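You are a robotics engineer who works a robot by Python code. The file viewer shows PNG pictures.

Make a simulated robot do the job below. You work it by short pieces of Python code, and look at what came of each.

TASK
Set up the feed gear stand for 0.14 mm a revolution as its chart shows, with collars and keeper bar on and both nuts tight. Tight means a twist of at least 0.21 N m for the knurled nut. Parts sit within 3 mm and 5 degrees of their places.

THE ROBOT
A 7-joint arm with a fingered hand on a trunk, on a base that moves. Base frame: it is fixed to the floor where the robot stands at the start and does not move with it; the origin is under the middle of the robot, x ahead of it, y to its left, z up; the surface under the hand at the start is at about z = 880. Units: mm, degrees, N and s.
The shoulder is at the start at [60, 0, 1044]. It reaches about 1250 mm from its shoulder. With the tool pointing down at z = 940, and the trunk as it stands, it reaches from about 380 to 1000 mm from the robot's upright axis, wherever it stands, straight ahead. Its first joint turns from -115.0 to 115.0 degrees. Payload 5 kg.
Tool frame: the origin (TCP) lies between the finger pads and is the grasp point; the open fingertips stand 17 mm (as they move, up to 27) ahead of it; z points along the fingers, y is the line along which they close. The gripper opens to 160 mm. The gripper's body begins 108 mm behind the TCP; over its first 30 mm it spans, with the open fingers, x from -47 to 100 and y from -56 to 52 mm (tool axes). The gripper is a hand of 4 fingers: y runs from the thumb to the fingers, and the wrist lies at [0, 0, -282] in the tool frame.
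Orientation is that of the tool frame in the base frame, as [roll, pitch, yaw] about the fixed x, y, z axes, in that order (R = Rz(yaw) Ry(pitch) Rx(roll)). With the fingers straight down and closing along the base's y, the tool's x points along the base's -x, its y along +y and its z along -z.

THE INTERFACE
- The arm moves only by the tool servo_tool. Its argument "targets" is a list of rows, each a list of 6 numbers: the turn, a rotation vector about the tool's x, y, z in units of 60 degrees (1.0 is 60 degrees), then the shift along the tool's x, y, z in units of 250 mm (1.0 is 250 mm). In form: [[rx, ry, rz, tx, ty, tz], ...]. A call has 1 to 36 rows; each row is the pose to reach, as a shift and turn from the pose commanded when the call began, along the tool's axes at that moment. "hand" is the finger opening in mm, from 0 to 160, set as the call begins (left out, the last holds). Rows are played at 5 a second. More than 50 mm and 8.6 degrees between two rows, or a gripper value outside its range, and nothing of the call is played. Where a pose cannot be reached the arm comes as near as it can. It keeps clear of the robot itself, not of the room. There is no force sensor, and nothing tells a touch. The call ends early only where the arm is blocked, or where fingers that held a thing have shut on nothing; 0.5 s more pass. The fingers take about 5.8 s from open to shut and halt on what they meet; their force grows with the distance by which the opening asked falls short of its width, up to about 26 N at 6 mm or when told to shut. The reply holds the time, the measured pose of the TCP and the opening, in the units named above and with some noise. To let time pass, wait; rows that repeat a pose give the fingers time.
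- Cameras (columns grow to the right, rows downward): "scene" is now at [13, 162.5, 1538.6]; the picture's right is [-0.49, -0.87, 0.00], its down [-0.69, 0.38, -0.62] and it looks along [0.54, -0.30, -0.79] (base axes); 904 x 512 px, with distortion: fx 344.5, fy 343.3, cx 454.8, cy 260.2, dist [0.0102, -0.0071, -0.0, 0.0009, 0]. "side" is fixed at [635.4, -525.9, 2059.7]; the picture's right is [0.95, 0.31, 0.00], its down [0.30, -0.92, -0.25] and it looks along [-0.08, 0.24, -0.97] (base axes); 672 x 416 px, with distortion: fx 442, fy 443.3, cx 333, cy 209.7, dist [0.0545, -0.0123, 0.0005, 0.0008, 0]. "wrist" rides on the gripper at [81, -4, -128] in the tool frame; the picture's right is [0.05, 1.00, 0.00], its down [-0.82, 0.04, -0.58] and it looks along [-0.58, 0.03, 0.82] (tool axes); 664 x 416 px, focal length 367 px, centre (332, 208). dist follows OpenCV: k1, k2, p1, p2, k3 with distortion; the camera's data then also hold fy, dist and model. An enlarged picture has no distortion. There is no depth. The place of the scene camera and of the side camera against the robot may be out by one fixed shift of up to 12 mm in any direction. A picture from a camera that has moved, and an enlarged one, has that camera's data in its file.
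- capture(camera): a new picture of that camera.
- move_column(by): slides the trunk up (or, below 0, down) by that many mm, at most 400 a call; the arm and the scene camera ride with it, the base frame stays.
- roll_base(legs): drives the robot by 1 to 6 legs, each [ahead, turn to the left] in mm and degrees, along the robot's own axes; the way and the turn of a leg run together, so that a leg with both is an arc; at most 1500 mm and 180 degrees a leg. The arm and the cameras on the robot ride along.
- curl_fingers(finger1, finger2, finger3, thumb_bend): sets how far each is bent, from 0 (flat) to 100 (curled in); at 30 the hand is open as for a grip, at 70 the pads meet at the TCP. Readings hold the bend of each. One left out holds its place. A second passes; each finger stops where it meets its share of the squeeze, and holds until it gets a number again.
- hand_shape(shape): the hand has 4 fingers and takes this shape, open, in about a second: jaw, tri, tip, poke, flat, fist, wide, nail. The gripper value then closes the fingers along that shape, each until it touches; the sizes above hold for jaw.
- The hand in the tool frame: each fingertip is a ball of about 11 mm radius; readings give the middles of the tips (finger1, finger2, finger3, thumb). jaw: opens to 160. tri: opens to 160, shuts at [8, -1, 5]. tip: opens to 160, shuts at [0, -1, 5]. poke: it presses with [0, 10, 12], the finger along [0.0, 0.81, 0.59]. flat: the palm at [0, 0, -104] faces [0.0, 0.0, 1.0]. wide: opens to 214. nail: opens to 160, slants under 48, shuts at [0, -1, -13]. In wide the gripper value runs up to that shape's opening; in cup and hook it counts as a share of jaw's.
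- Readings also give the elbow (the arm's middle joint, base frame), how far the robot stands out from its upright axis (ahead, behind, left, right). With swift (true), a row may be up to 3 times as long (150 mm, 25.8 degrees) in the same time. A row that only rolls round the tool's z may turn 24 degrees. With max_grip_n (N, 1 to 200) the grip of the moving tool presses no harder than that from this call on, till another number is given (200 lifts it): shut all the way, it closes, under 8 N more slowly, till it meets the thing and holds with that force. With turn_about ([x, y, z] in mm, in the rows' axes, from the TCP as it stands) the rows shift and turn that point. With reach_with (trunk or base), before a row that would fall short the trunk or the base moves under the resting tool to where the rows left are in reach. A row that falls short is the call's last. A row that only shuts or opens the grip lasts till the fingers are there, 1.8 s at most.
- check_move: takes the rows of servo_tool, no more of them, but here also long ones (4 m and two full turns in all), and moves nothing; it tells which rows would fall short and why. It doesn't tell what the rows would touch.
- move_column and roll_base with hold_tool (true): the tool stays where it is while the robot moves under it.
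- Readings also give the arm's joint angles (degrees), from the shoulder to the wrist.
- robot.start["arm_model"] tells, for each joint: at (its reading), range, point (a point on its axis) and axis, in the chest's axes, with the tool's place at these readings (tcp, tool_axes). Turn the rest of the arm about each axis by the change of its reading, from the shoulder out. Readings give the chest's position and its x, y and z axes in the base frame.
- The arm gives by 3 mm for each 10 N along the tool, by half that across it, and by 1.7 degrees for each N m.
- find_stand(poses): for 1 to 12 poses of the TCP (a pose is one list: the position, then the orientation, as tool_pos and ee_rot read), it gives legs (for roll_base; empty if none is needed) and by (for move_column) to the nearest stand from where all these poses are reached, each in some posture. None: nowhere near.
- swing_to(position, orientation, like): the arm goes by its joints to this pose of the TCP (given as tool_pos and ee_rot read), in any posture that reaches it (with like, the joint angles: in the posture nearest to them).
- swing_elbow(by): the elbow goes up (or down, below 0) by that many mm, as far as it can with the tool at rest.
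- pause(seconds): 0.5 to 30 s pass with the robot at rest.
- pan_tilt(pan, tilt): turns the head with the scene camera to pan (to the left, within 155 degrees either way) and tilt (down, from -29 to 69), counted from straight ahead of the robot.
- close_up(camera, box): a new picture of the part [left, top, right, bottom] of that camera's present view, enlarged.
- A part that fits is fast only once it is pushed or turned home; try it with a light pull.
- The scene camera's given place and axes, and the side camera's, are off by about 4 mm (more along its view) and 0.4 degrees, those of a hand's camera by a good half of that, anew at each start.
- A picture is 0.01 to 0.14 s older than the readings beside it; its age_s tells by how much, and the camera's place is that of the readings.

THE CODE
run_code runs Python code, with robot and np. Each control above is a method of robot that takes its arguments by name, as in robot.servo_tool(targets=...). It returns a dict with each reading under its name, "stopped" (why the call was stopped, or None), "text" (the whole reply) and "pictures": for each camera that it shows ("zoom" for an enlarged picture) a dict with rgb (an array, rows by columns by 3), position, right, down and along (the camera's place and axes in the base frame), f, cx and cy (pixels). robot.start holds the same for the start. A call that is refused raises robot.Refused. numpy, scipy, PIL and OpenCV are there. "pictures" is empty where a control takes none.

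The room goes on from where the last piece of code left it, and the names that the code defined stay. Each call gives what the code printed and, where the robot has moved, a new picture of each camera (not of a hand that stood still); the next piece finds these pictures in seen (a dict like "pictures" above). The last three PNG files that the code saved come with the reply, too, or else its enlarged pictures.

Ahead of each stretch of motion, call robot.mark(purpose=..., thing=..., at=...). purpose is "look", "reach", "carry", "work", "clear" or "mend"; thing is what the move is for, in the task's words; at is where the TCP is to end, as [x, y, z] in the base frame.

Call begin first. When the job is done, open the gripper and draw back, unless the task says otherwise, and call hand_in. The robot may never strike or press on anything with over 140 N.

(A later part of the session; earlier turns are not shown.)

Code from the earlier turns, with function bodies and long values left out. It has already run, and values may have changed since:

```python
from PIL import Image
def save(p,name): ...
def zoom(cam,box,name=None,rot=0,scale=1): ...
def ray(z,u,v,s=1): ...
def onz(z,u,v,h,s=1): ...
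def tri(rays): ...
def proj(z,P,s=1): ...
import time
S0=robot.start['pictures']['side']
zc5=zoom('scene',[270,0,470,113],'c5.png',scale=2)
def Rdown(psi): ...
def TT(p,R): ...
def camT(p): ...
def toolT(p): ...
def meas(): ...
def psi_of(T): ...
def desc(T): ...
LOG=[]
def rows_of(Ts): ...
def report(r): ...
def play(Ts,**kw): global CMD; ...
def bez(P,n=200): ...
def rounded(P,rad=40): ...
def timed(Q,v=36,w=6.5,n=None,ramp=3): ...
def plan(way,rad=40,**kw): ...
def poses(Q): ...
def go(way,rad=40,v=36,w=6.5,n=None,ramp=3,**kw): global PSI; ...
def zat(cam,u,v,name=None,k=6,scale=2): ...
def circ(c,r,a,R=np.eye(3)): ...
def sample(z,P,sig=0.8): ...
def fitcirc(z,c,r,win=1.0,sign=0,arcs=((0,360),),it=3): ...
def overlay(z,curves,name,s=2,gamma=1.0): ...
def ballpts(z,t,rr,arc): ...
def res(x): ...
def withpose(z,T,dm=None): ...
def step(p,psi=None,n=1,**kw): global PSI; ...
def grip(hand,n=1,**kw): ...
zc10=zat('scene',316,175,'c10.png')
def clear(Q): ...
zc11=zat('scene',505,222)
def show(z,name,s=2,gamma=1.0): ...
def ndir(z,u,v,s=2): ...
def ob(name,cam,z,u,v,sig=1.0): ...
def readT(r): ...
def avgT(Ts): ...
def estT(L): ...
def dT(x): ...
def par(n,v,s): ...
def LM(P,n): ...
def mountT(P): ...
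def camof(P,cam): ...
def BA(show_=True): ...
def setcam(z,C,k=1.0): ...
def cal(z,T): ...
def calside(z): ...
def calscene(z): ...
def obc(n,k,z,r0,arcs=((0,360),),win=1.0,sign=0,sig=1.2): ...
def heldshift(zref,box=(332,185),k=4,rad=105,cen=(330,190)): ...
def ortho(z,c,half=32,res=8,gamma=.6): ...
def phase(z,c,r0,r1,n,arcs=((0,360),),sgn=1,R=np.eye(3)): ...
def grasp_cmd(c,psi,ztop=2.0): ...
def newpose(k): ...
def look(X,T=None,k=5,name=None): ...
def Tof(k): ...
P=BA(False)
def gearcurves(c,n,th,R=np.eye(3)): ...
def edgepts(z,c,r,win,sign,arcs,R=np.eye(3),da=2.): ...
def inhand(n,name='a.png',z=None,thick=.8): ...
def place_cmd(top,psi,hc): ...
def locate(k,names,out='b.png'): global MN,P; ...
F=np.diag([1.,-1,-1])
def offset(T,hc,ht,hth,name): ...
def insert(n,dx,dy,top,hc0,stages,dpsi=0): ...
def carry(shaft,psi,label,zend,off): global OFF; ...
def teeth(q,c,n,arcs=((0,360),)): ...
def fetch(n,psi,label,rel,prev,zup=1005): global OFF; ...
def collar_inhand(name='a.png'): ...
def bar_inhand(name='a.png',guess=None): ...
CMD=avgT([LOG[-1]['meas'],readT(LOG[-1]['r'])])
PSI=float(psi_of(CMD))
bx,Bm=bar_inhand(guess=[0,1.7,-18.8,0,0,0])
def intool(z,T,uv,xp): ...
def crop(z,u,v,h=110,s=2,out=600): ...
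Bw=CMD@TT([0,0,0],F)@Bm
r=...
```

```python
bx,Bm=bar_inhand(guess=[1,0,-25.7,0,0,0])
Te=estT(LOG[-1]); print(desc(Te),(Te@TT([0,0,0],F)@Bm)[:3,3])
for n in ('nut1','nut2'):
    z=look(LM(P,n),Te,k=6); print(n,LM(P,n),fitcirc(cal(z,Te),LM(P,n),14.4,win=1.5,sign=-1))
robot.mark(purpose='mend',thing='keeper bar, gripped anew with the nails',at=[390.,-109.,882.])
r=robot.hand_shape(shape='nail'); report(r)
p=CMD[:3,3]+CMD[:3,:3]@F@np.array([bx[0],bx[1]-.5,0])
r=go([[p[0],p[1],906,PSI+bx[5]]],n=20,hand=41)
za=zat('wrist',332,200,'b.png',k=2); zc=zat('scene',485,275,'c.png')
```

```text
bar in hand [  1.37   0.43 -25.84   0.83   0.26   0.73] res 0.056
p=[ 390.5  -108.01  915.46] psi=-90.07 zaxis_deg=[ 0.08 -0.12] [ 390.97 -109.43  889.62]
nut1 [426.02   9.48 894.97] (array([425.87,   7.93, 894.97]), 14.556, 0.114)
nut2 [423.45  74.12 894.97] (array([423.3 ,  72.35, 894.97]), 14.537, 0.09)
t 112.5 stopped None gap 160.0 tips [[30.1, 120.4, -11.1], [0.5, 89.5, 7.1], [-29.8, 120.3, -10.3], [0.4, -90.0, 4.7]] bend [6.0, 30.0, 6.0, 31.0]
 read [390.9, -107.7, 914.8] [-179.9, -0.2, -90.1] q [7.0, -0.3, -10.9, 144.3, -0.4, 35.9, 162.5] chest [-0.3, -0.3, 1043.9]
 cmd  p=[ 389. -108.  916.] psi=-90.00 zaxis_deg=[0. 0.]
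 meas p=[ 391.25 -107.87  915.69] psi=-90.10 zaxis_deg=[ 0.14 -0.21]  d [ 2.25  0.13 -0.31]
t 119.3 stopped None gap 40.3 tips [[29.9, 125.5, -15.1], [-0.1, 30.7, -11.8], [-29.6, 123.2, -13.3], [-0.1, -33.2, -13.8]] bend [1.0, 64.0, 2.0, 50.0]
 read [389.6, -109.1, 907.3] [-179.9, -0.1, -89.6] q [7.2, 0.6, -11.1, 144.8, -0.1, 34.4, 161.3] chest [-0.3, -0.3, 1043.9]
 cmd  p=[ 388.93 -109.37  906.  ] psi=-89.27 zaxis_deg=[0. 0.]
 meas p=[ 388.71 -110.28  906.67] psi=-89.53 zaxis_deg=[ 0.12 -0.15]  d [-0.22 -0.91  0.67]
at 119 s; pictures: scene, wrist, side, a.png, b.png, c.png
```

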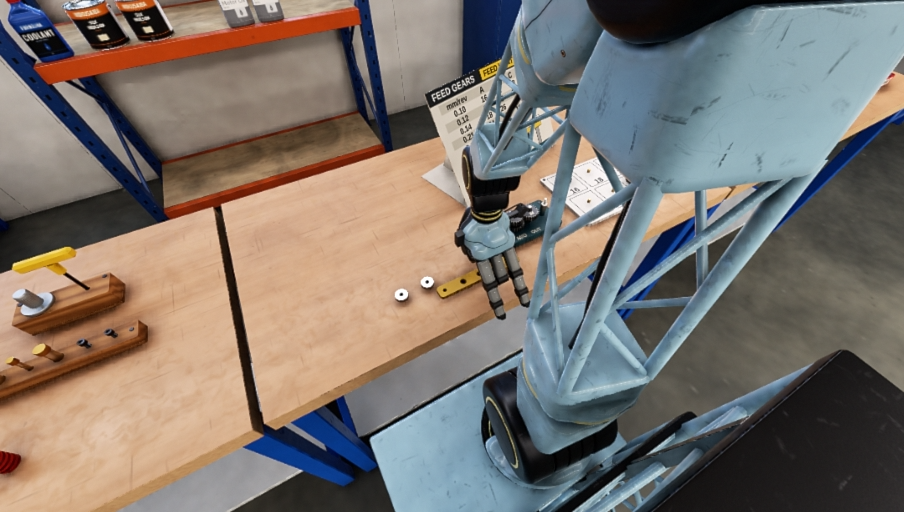

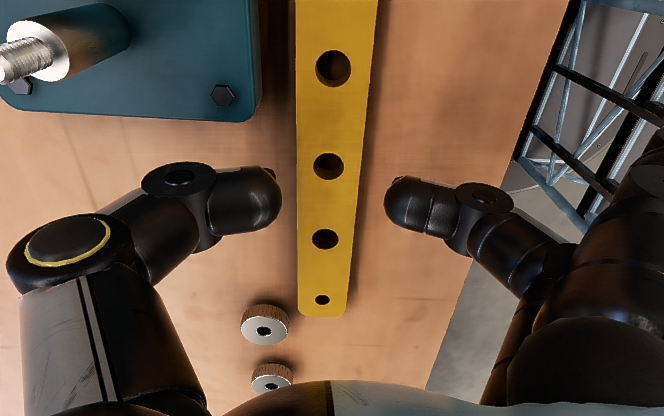

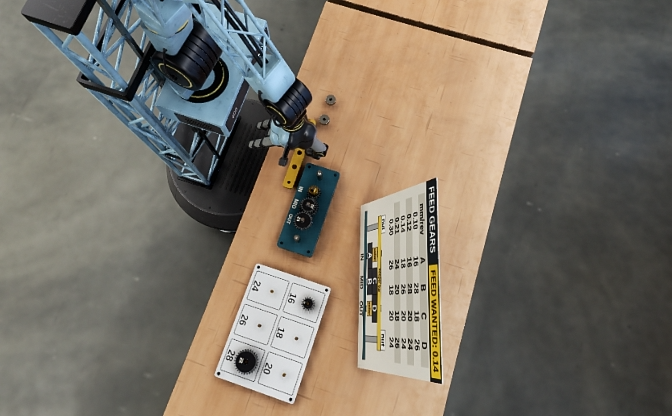

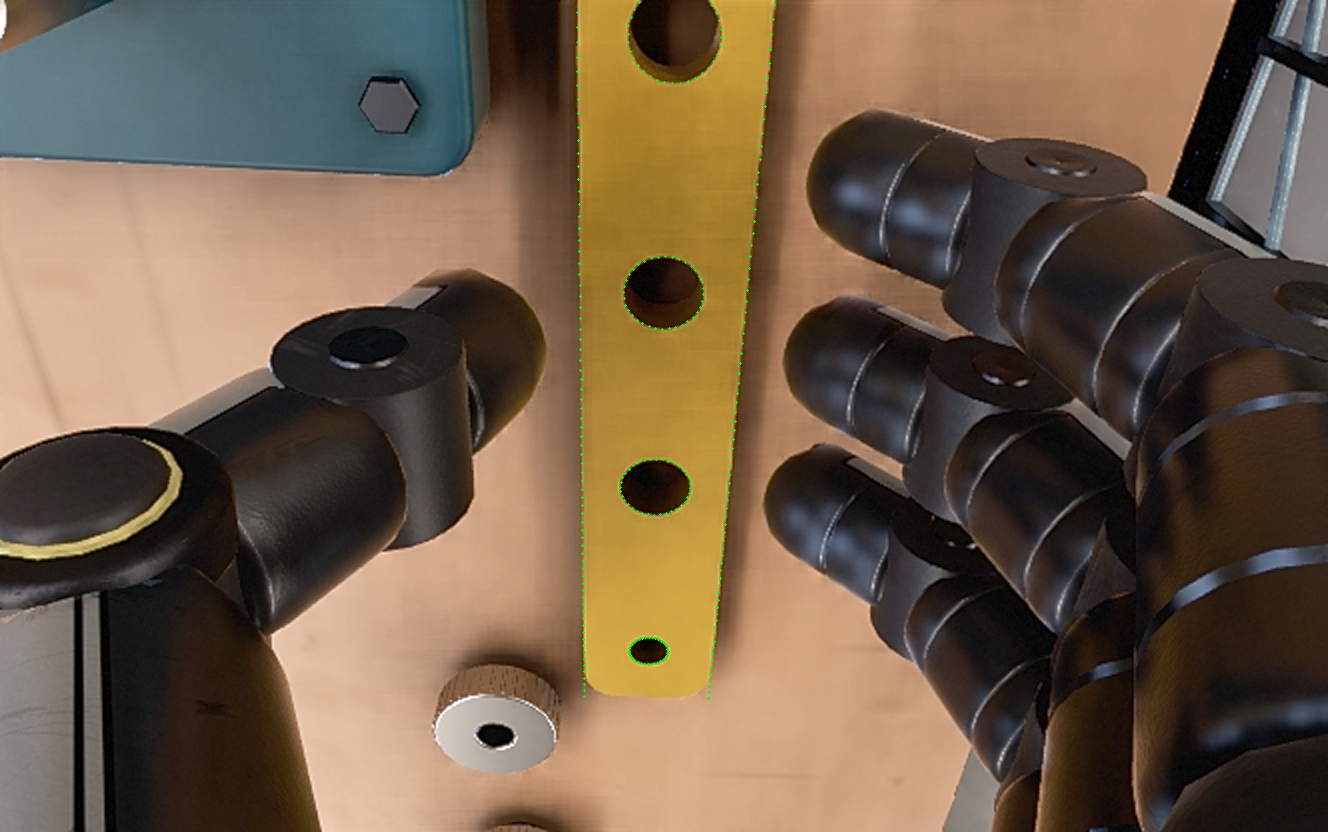

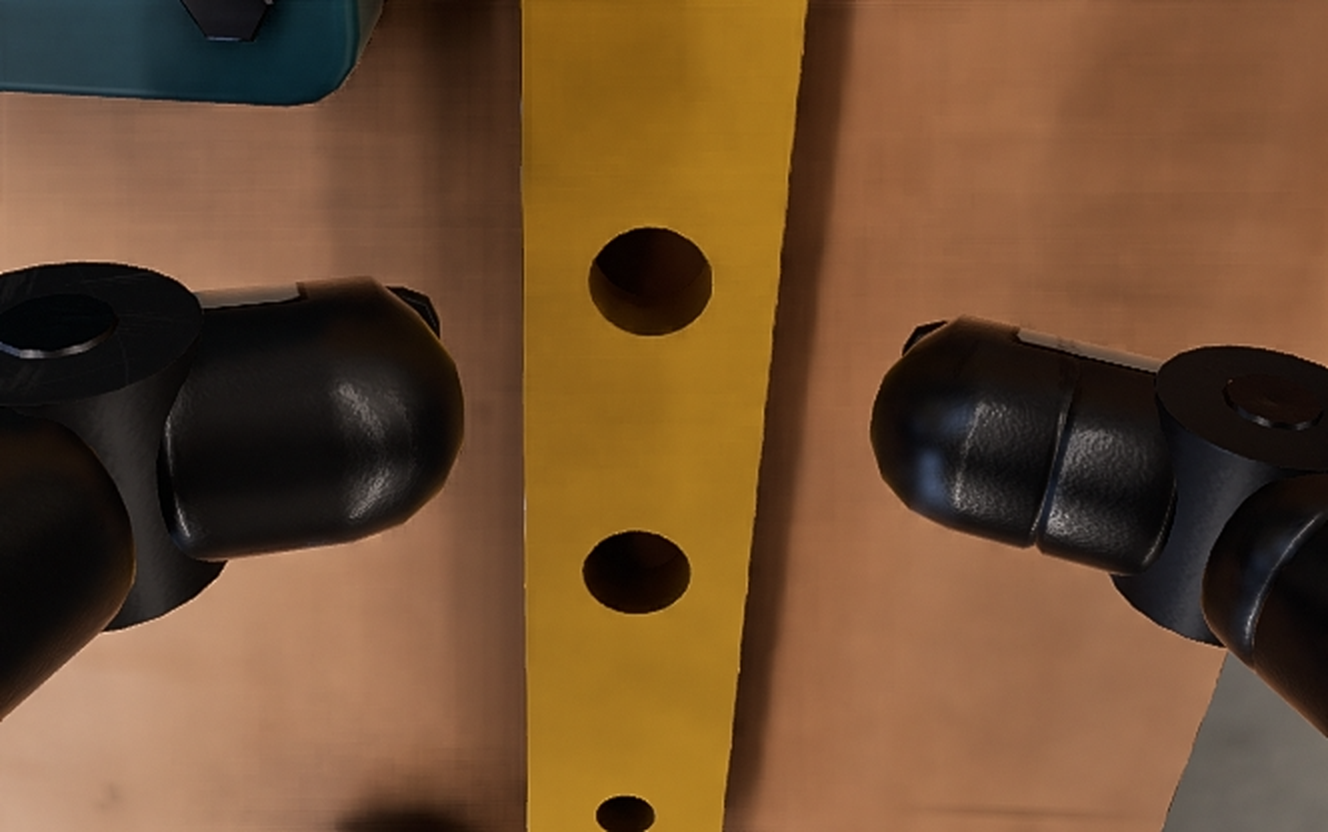

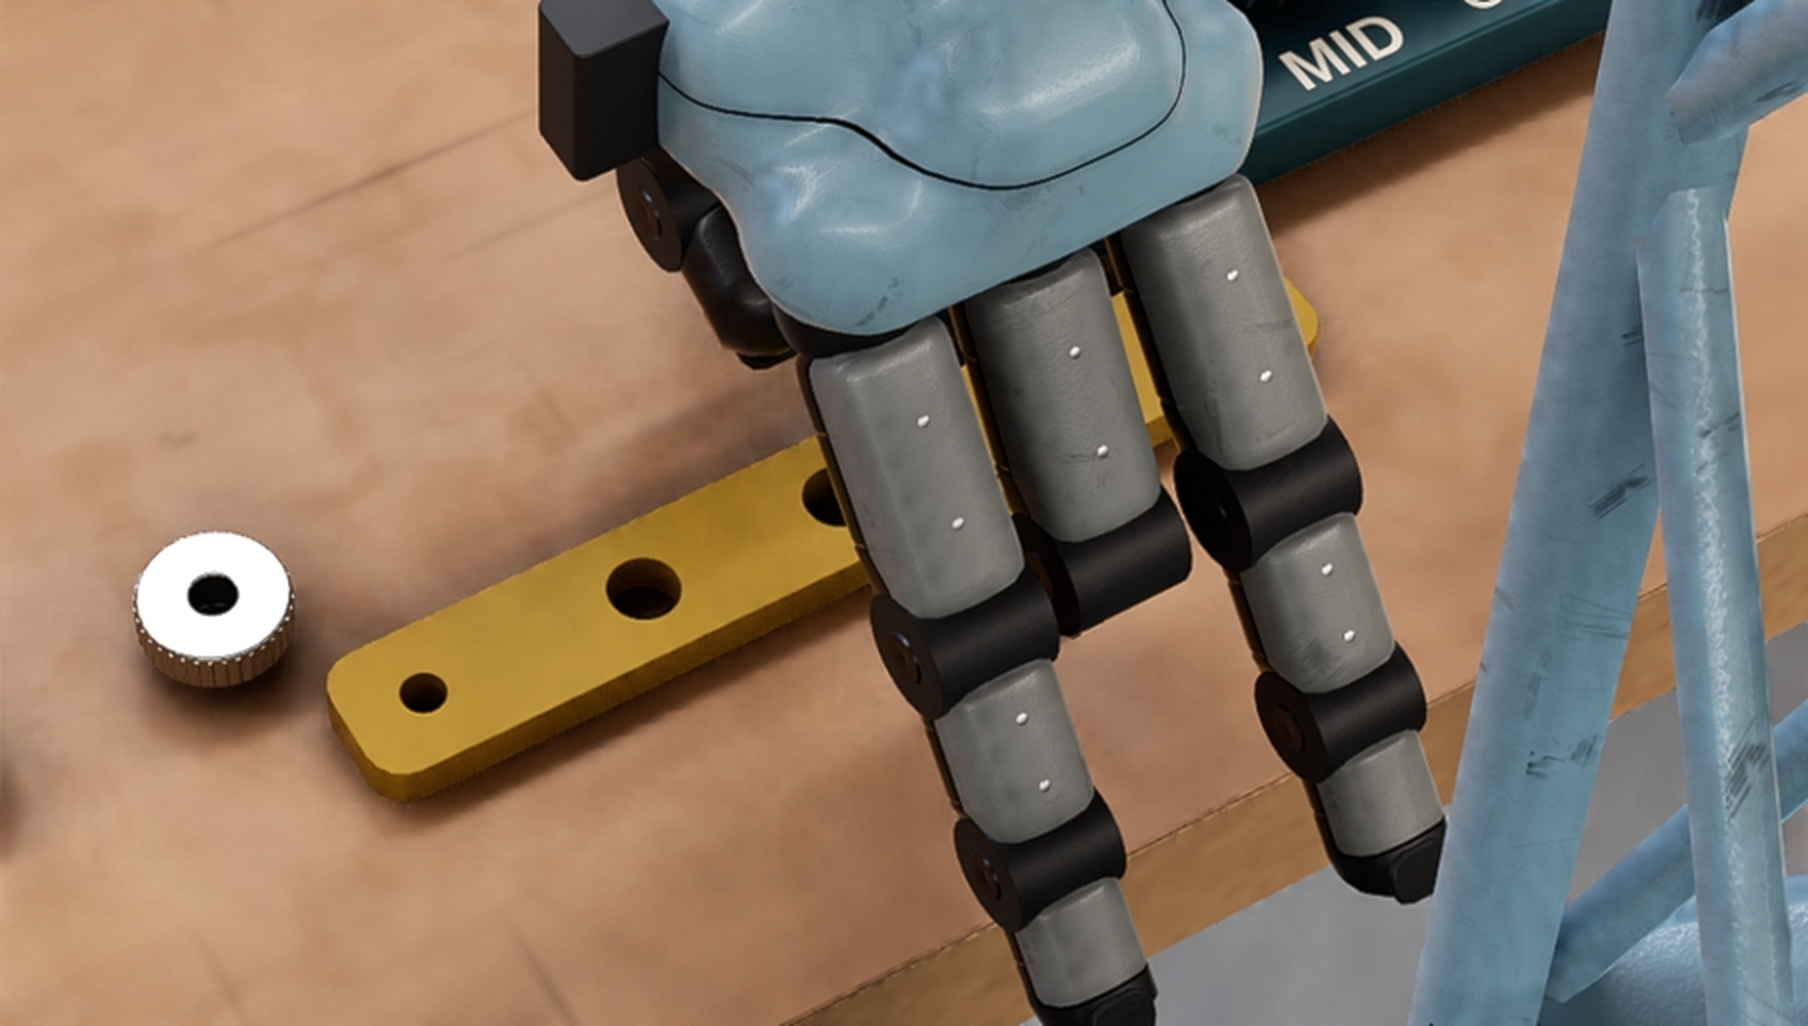

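```python
bx,Bm=bar_inhand(guess=[0,1.5,-17,0,0,0])
p=CMD[:3,3]+CMD[:3,:3]@F@np.array([bx[0],bx[1]-.4,0]); psi=PSI+bx[5]*.5
print(robot.check_move(targets=rows_of(poses([[p[0],p[1],879,psi]])))['text'])
r=go([[p[0],p[1],898,psi],[p[0],p[1],879.3,psi]],rad=5,v=7,ramp=2)
bx,Bm=bar_inhand('b.png',guess=[0,.4,8,0,0,0])
```

```text
bar in hand [ -0.62   1.86 -17.28   1.05   0.33   0.24] res 0.062
every row is in reach
fingertips at the last pose, as now bent (base frame): [[266.0, -141.0, 894.0], [359.0, -109.0, 891.0], [267.0, -81.0, 892.0], [423.0, -108.0, 893.0]]
t 120.7 stopped None gap 40.3 tips [[29.9, 125.5, -15.1], [-0.1, 30.7, -11.8], [-29.6, 123.2, -13.3], [-0.1, -33.2, -13.8]] bend [1.0, 64.0, 2.0, 50.0]
 read [390.5, -109.5, 880.1] [-179.8, -0.3, -89.0] q [7.4, 4.3, -11.1, 145.8, 1.3, 29.8, 159.4] chest [-0.1, -0.4, 1043.9]
 cmd  p=[ 390.39 -108.73  879.3 ] psi=-89.15 zaxis_deg=[0. 0.]
 meas p=[ 392.12 -109.12  879.01] psi=-89.10 zaxis_deg=[ 0.08 -0.2 ]  d [ 1.73 -0.39 -0.29]
bar in hand [-0.5   0.37  9.64  1.12  0.26 -0.3 ] res 0.055
at 121 s; pictures: scene, wrist, side, a.png, b.png
```

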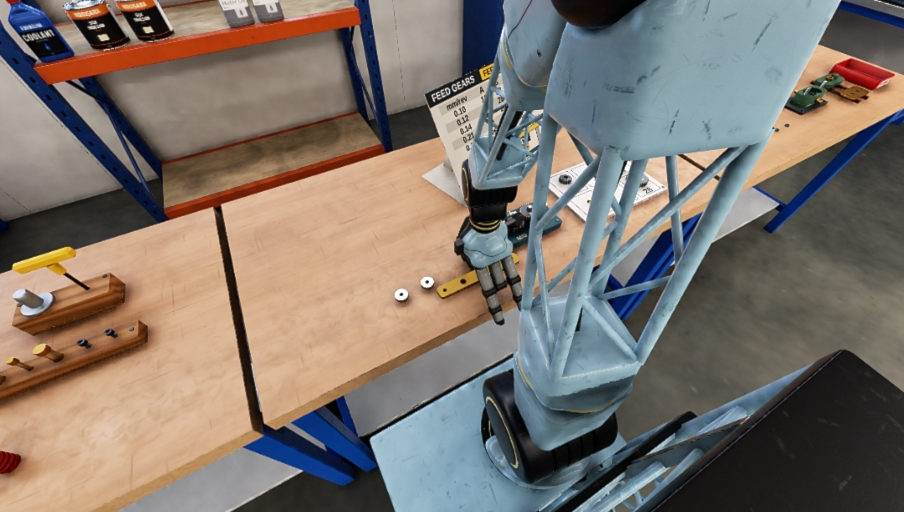

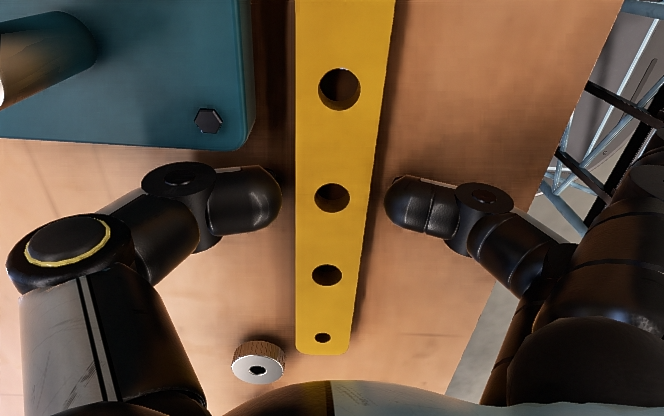

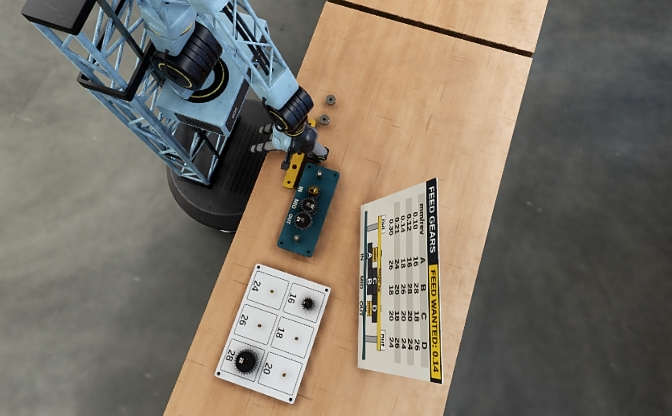

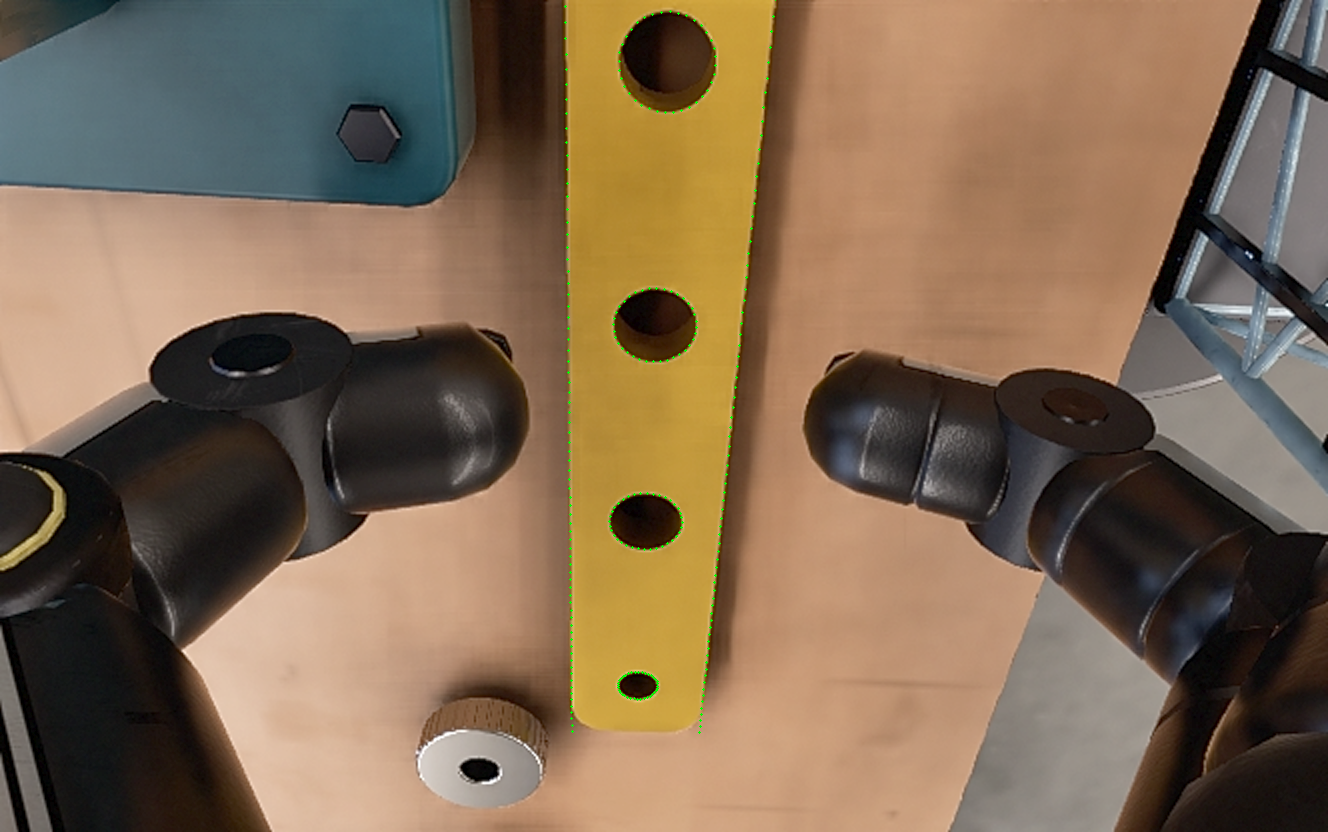

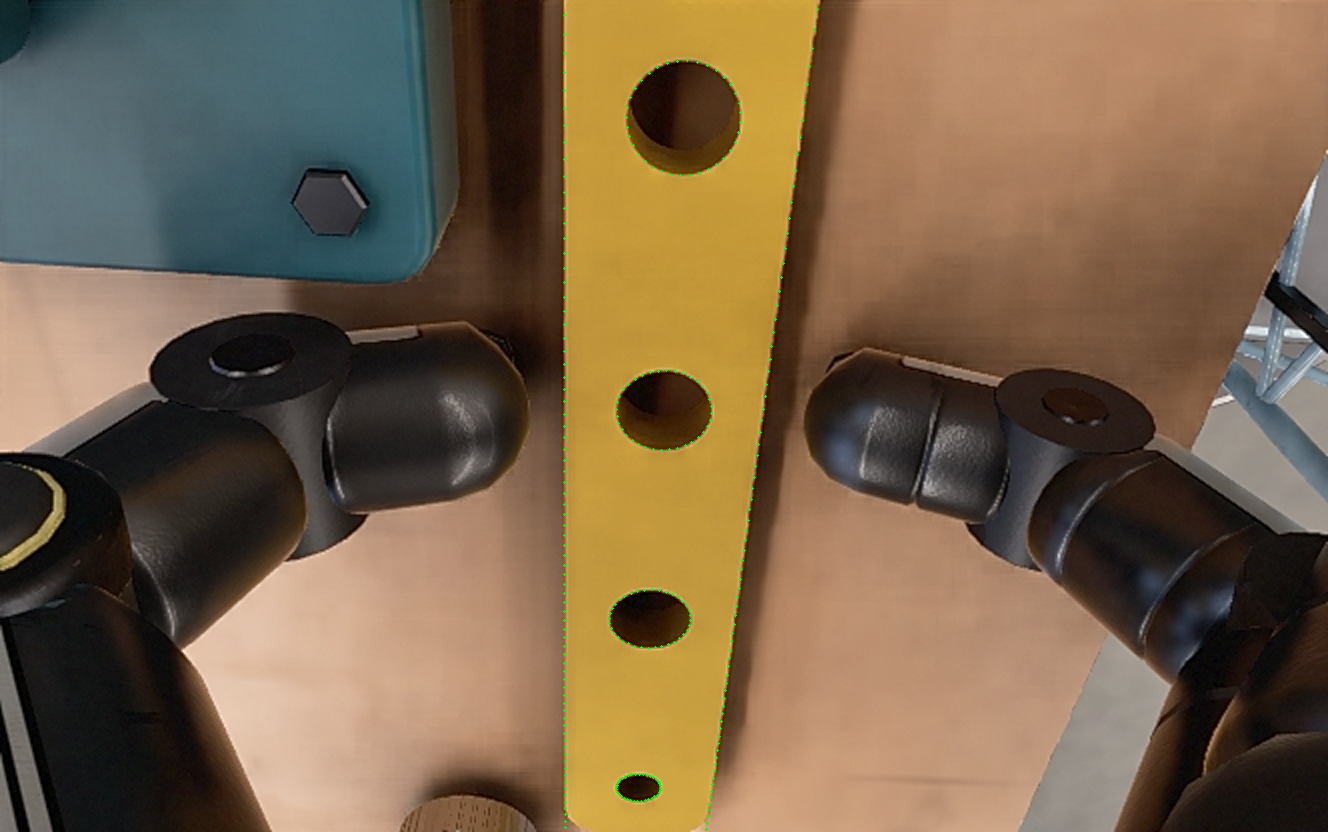

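```python
p=CMD[:3,3]+CMD[:3,:3]@np.array([-.5,0,2.2])
r=step(p)
bx,Bm=bar_inhand('b.png',guess=[0,.4,10.5,0,0,0])
r=grip(0,max_grip_n=10)
bx,Bm=bar_inhand('a.png',guess=bx)
za=zat('wrist',332,200,'c.png',k=3.5)
```

```text
t 121.0 stopped None gap 40.5 tips [[29.9, 125.5, -15.1], [-0.1, 30.7, -11.8], [-29.6, 123.2, -13.3], [-0.1, -33.2, -13.8]] bend [1.0, 64.0, 2.0, 50.0]
 read [389.8, -109.6, 878.1] [-179.8, -0.3, -89.0] q [7.3, 4.4, -11.1, 145.9, 1.4, 29.6, 159.6] chest [-0.2, -0.3, 1044.0]
 cmd  p=[ 390.38 -108.23  877.1 ] psi=-89.15 zaxis_deg=[0. 0.]
 meas p=[ 392.17 -109.14  879.82] psi=-89.12 zaxis_deg=[ 0.09 -0.12]  d [ 1.79 -0.9   2.72]
bar in hand [-0.02 -0.08 10.56  1.03  0.26 -0.31] res 0.052
t 122.5 stopped None gap 26.3 tips [[30.6, 114.0, -6.5], [-0.5, 22.3, -12.4], [-30.4, 112.1, -4.2], [0.1, -25.9, -15.1]] bend [9.0, 70.0, 12.0, 53.0]
 read [390.1, -108.0, 878.4] [-179.7, -0.3, -89.0] q [7.3, 4.5, -11.1, 145.9, 1.4, 29.4, 159.5] chest [-0.3, -0.3, 1043.9]
 cmd  p=[ 390.38 -108.23  877.1 ] psi=-89.15 zaxis_deg=[0. 0.]
 meas p=[ 391.04 -107.84  878.02] psi=-89.09 zaxis_deg=[ 0.15 -0.12]  d [0.66 0.39 0.92]
bar in hand [ 0.36  0.84 11.54 -0.81  0.33 -0.24] res 0.064
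at 123 s; pictures: scene, wrist, side, b.png, a.png, c.png
```

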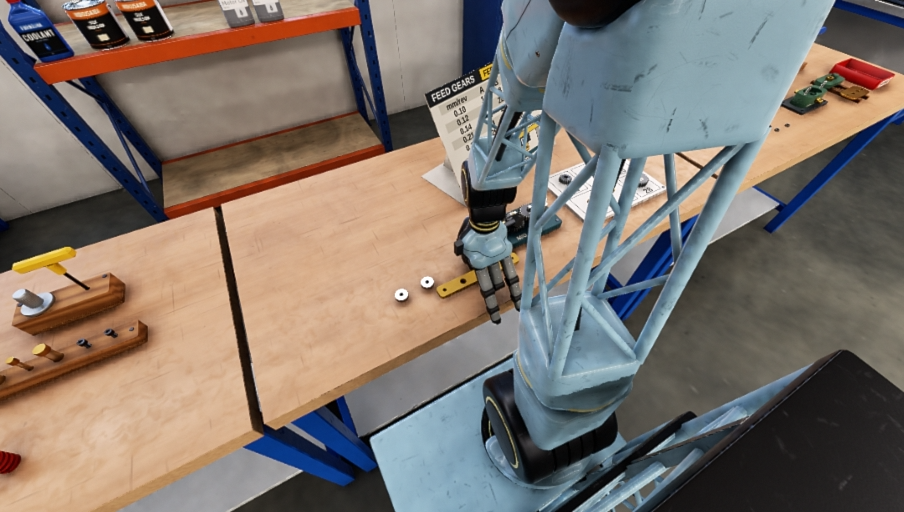

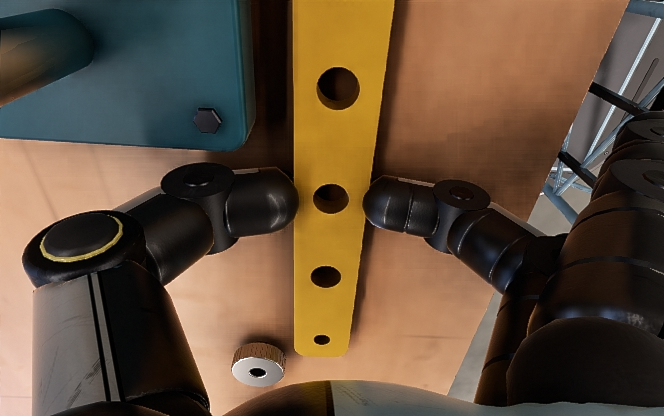

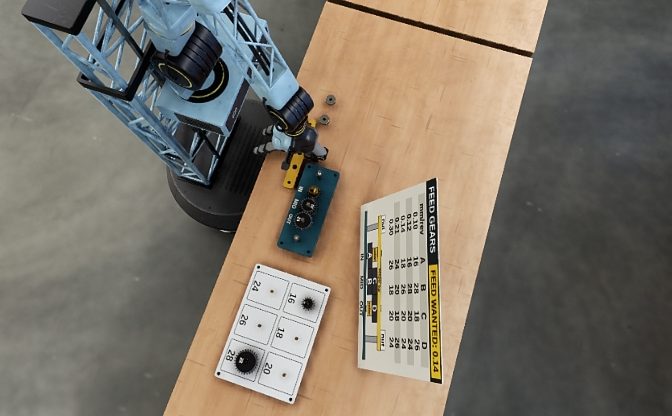

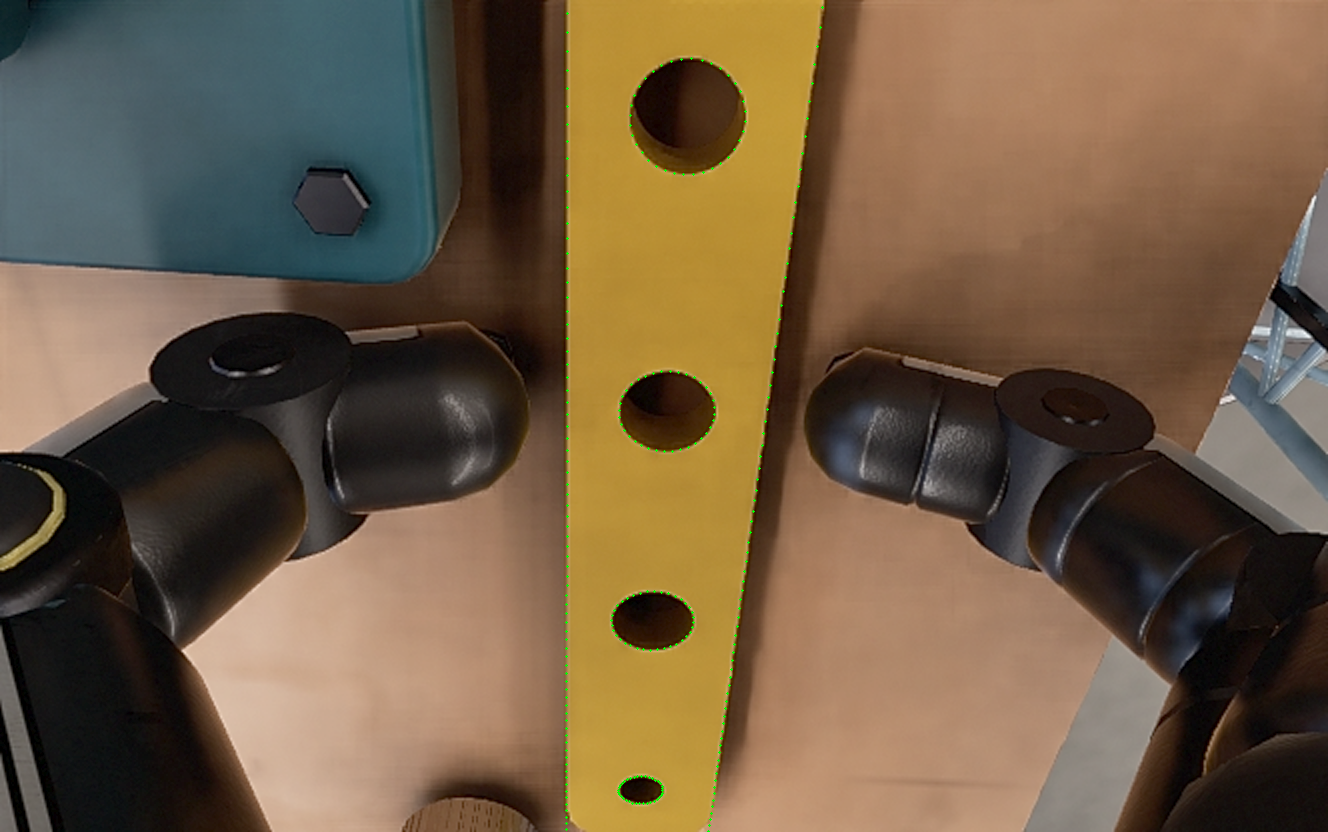

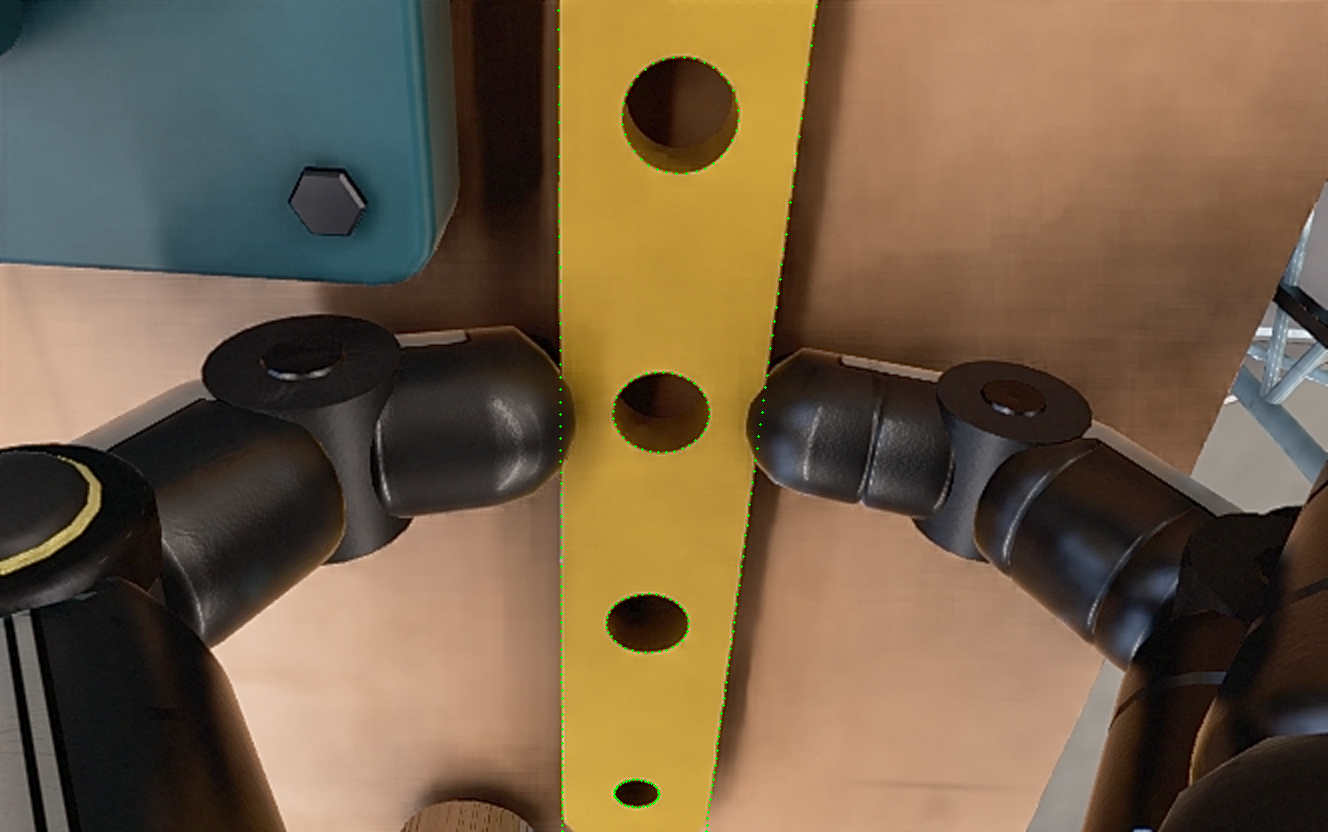

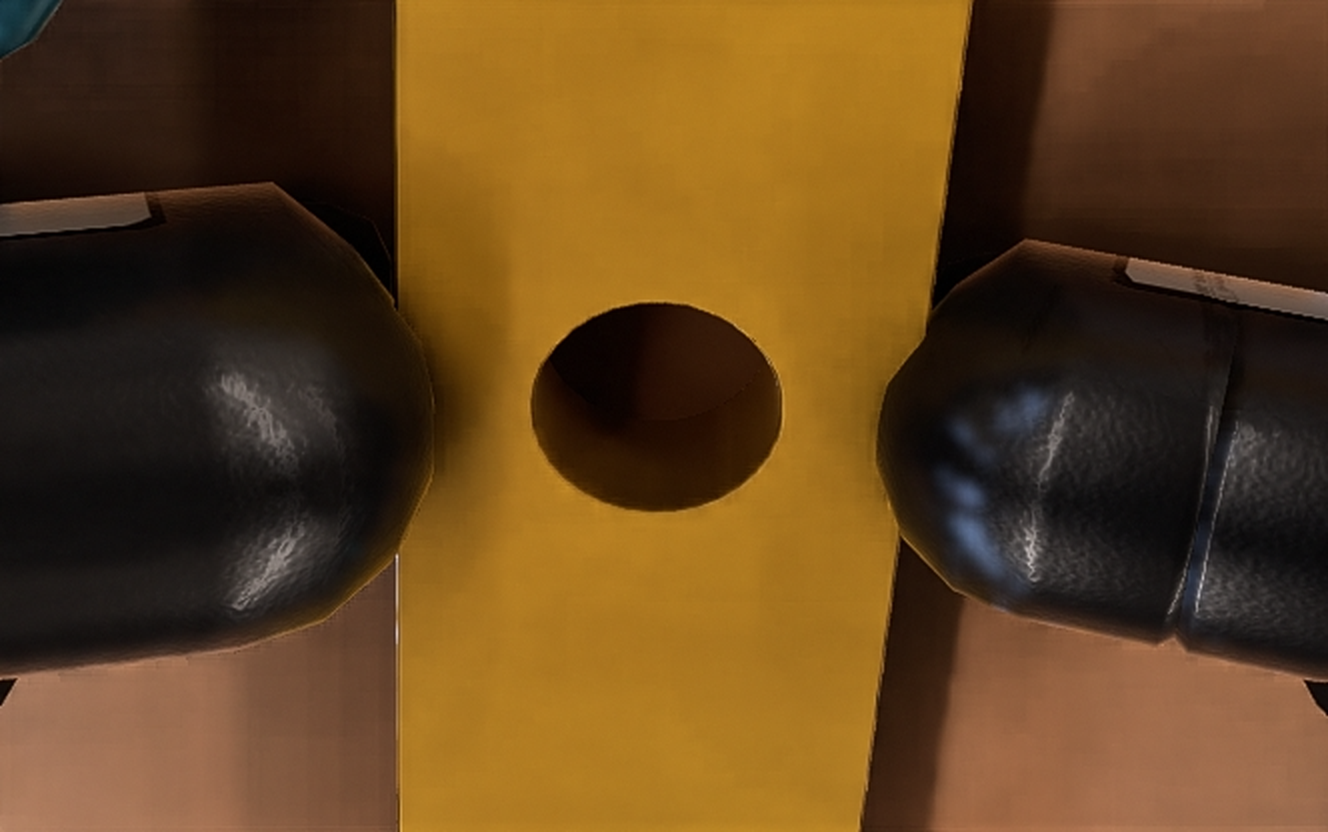

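```python
robot.mark(purpose='carry',thing='keeper bar onto the studs and shafts',at=[471.,-256.,935.])
r=go([[*(CMD[:3,3]+[0,0,14]),PSI]],v=5,ramp=2)
bx,Bm=bar_inhand('a.png',guess=bx)
zc=zat('scene',485,275,'c.png')
```

```text
t 123.8 stopped None gap 21.8 tips [[30.3, 107.2, -1.4], [-0.5, 20.1, -11.7], [-29.8, 95.0, 4.2], [-0.4, -25.1, -13.7]] bend [16.0, 71.0, 27.0, 54.0]
 read [389.9, -108.1, 891.9] [-179.8, -0.3, -89.0] q [7.1, 2.5, -11.1, 145.4, 0.6, 31.9, 160.4] chest [-0.3, -0.2, 1043.9]
 cmd  p=[ 390.38 -108.23  891.1 ] psi=-89.15 zaxis_deg=[0. 0.]
 meas p=[ 390.86 -108.42  892.79] psi=-89.07 zaxis_deg=[ 0.12 -0.29]  d [ 0.48 -0.19  1.69]
bar in hand [ 1.47  2.27 12.04 -2.57  0.03  1.02] res 0.407
at 124 s; pictures: scene, wrist, side, a.png, c.png
```

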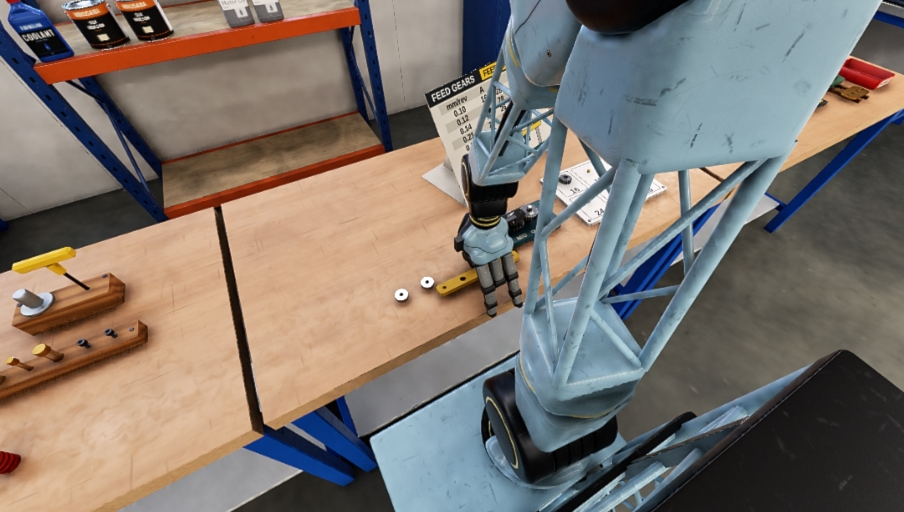

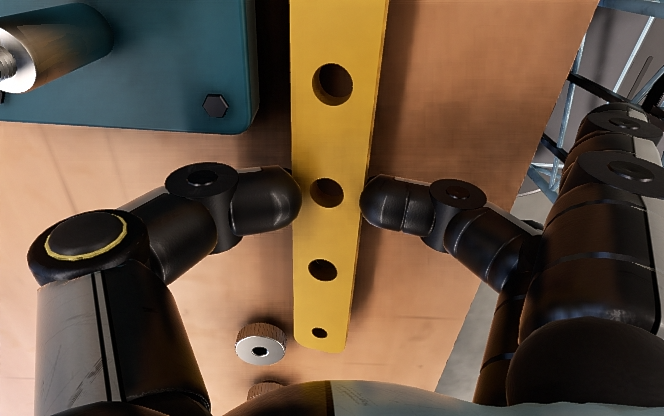

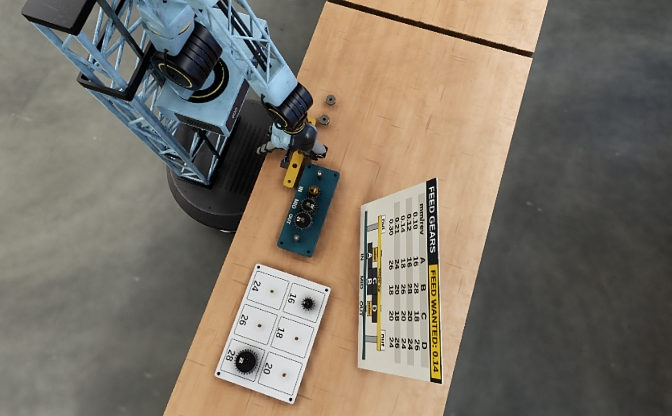

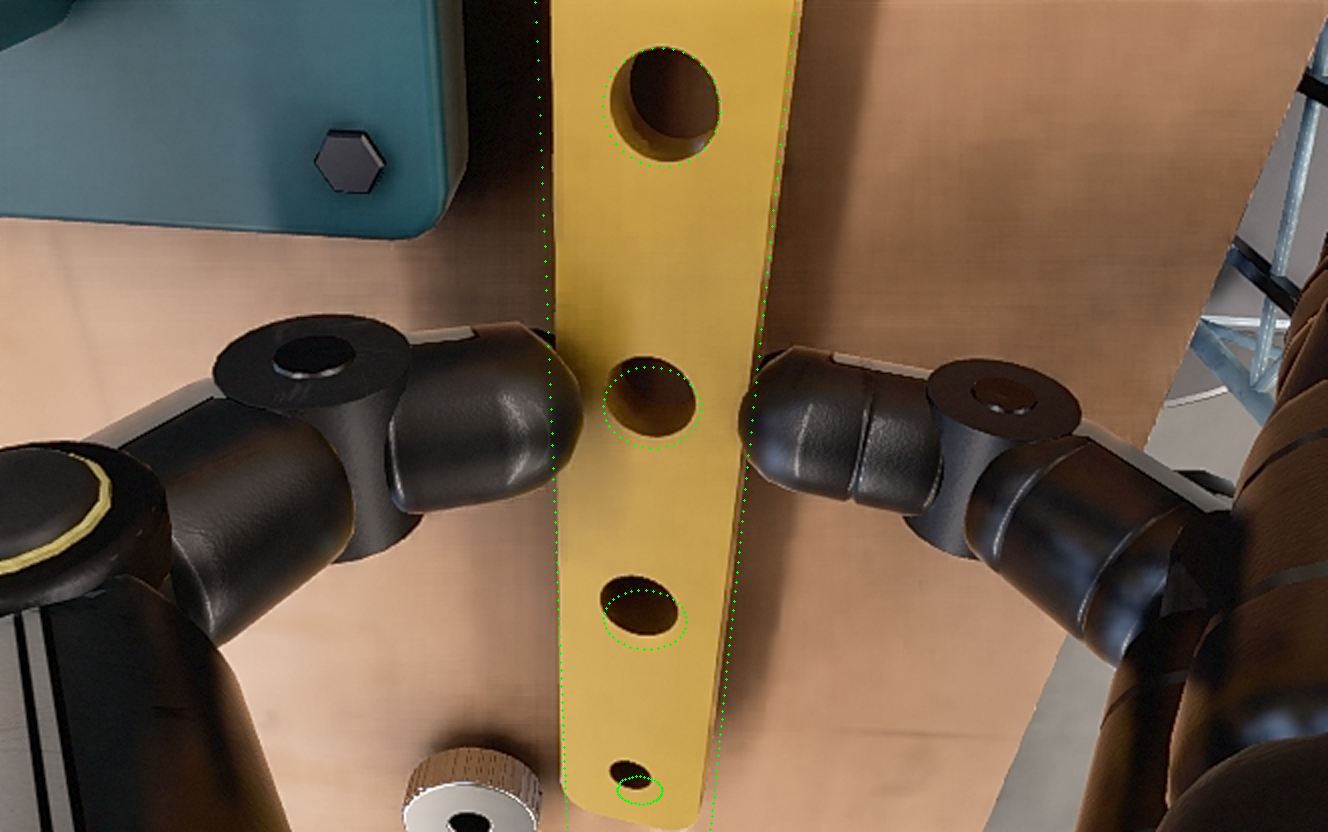

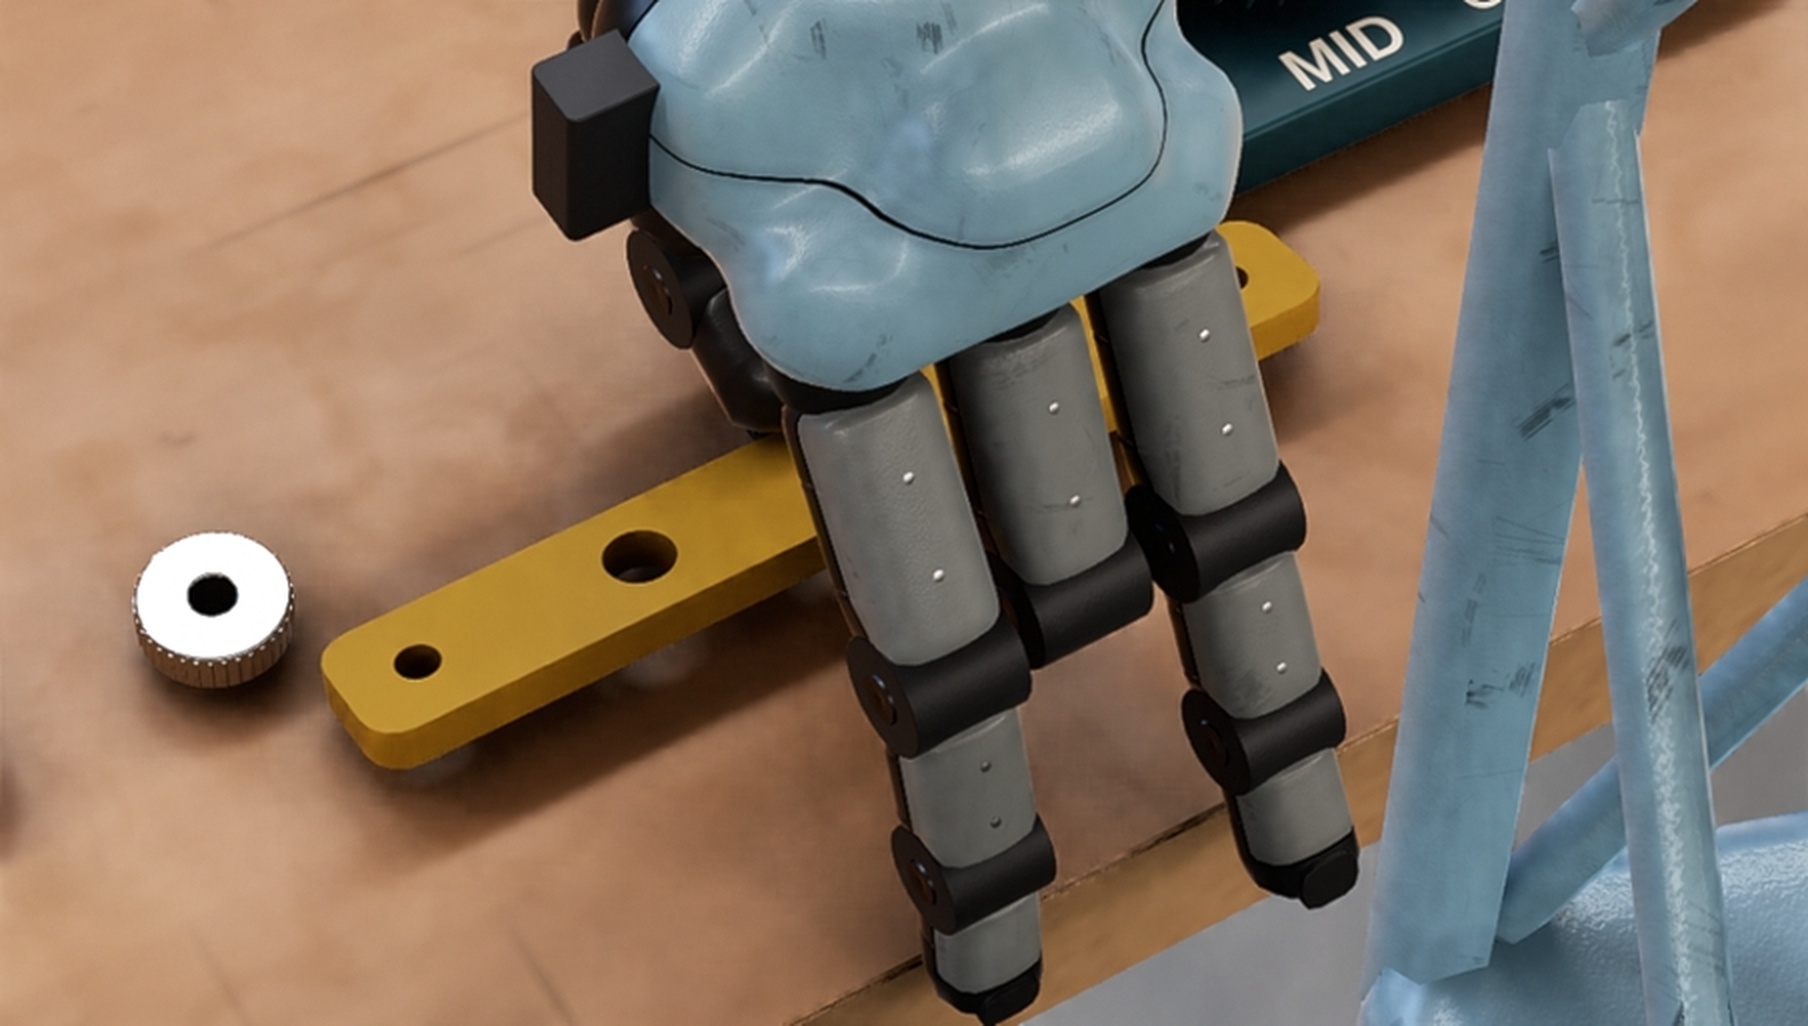

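```python
bx,Bm=bar_inhand('a.png',guess=[0.3,2.2,7.5,-14,0,0]); bx,Bm=bar_inhand('a.png',guess=bx)
time.sleep(1.5)
bx,Bm=bar_inhand('a.png',guess=bx)
za=zat('wrist',332,200,k=3.5); show(za,'c.png',gamma=.5); print(za['age_s'])
```

```text
bar in hand [  0.37   2.64   7.21 -13.92   0.28   0.  ] res 0.083
bar in hand [  0.34   2.63   7.17 -13.3    0.27   0.02] res 0.075
bar in hand [  0.41   2.67   7.3  -13.28   0.16  -0.04] res 0.08
0.1
at 124 s; pictures: a.png, c.png
```

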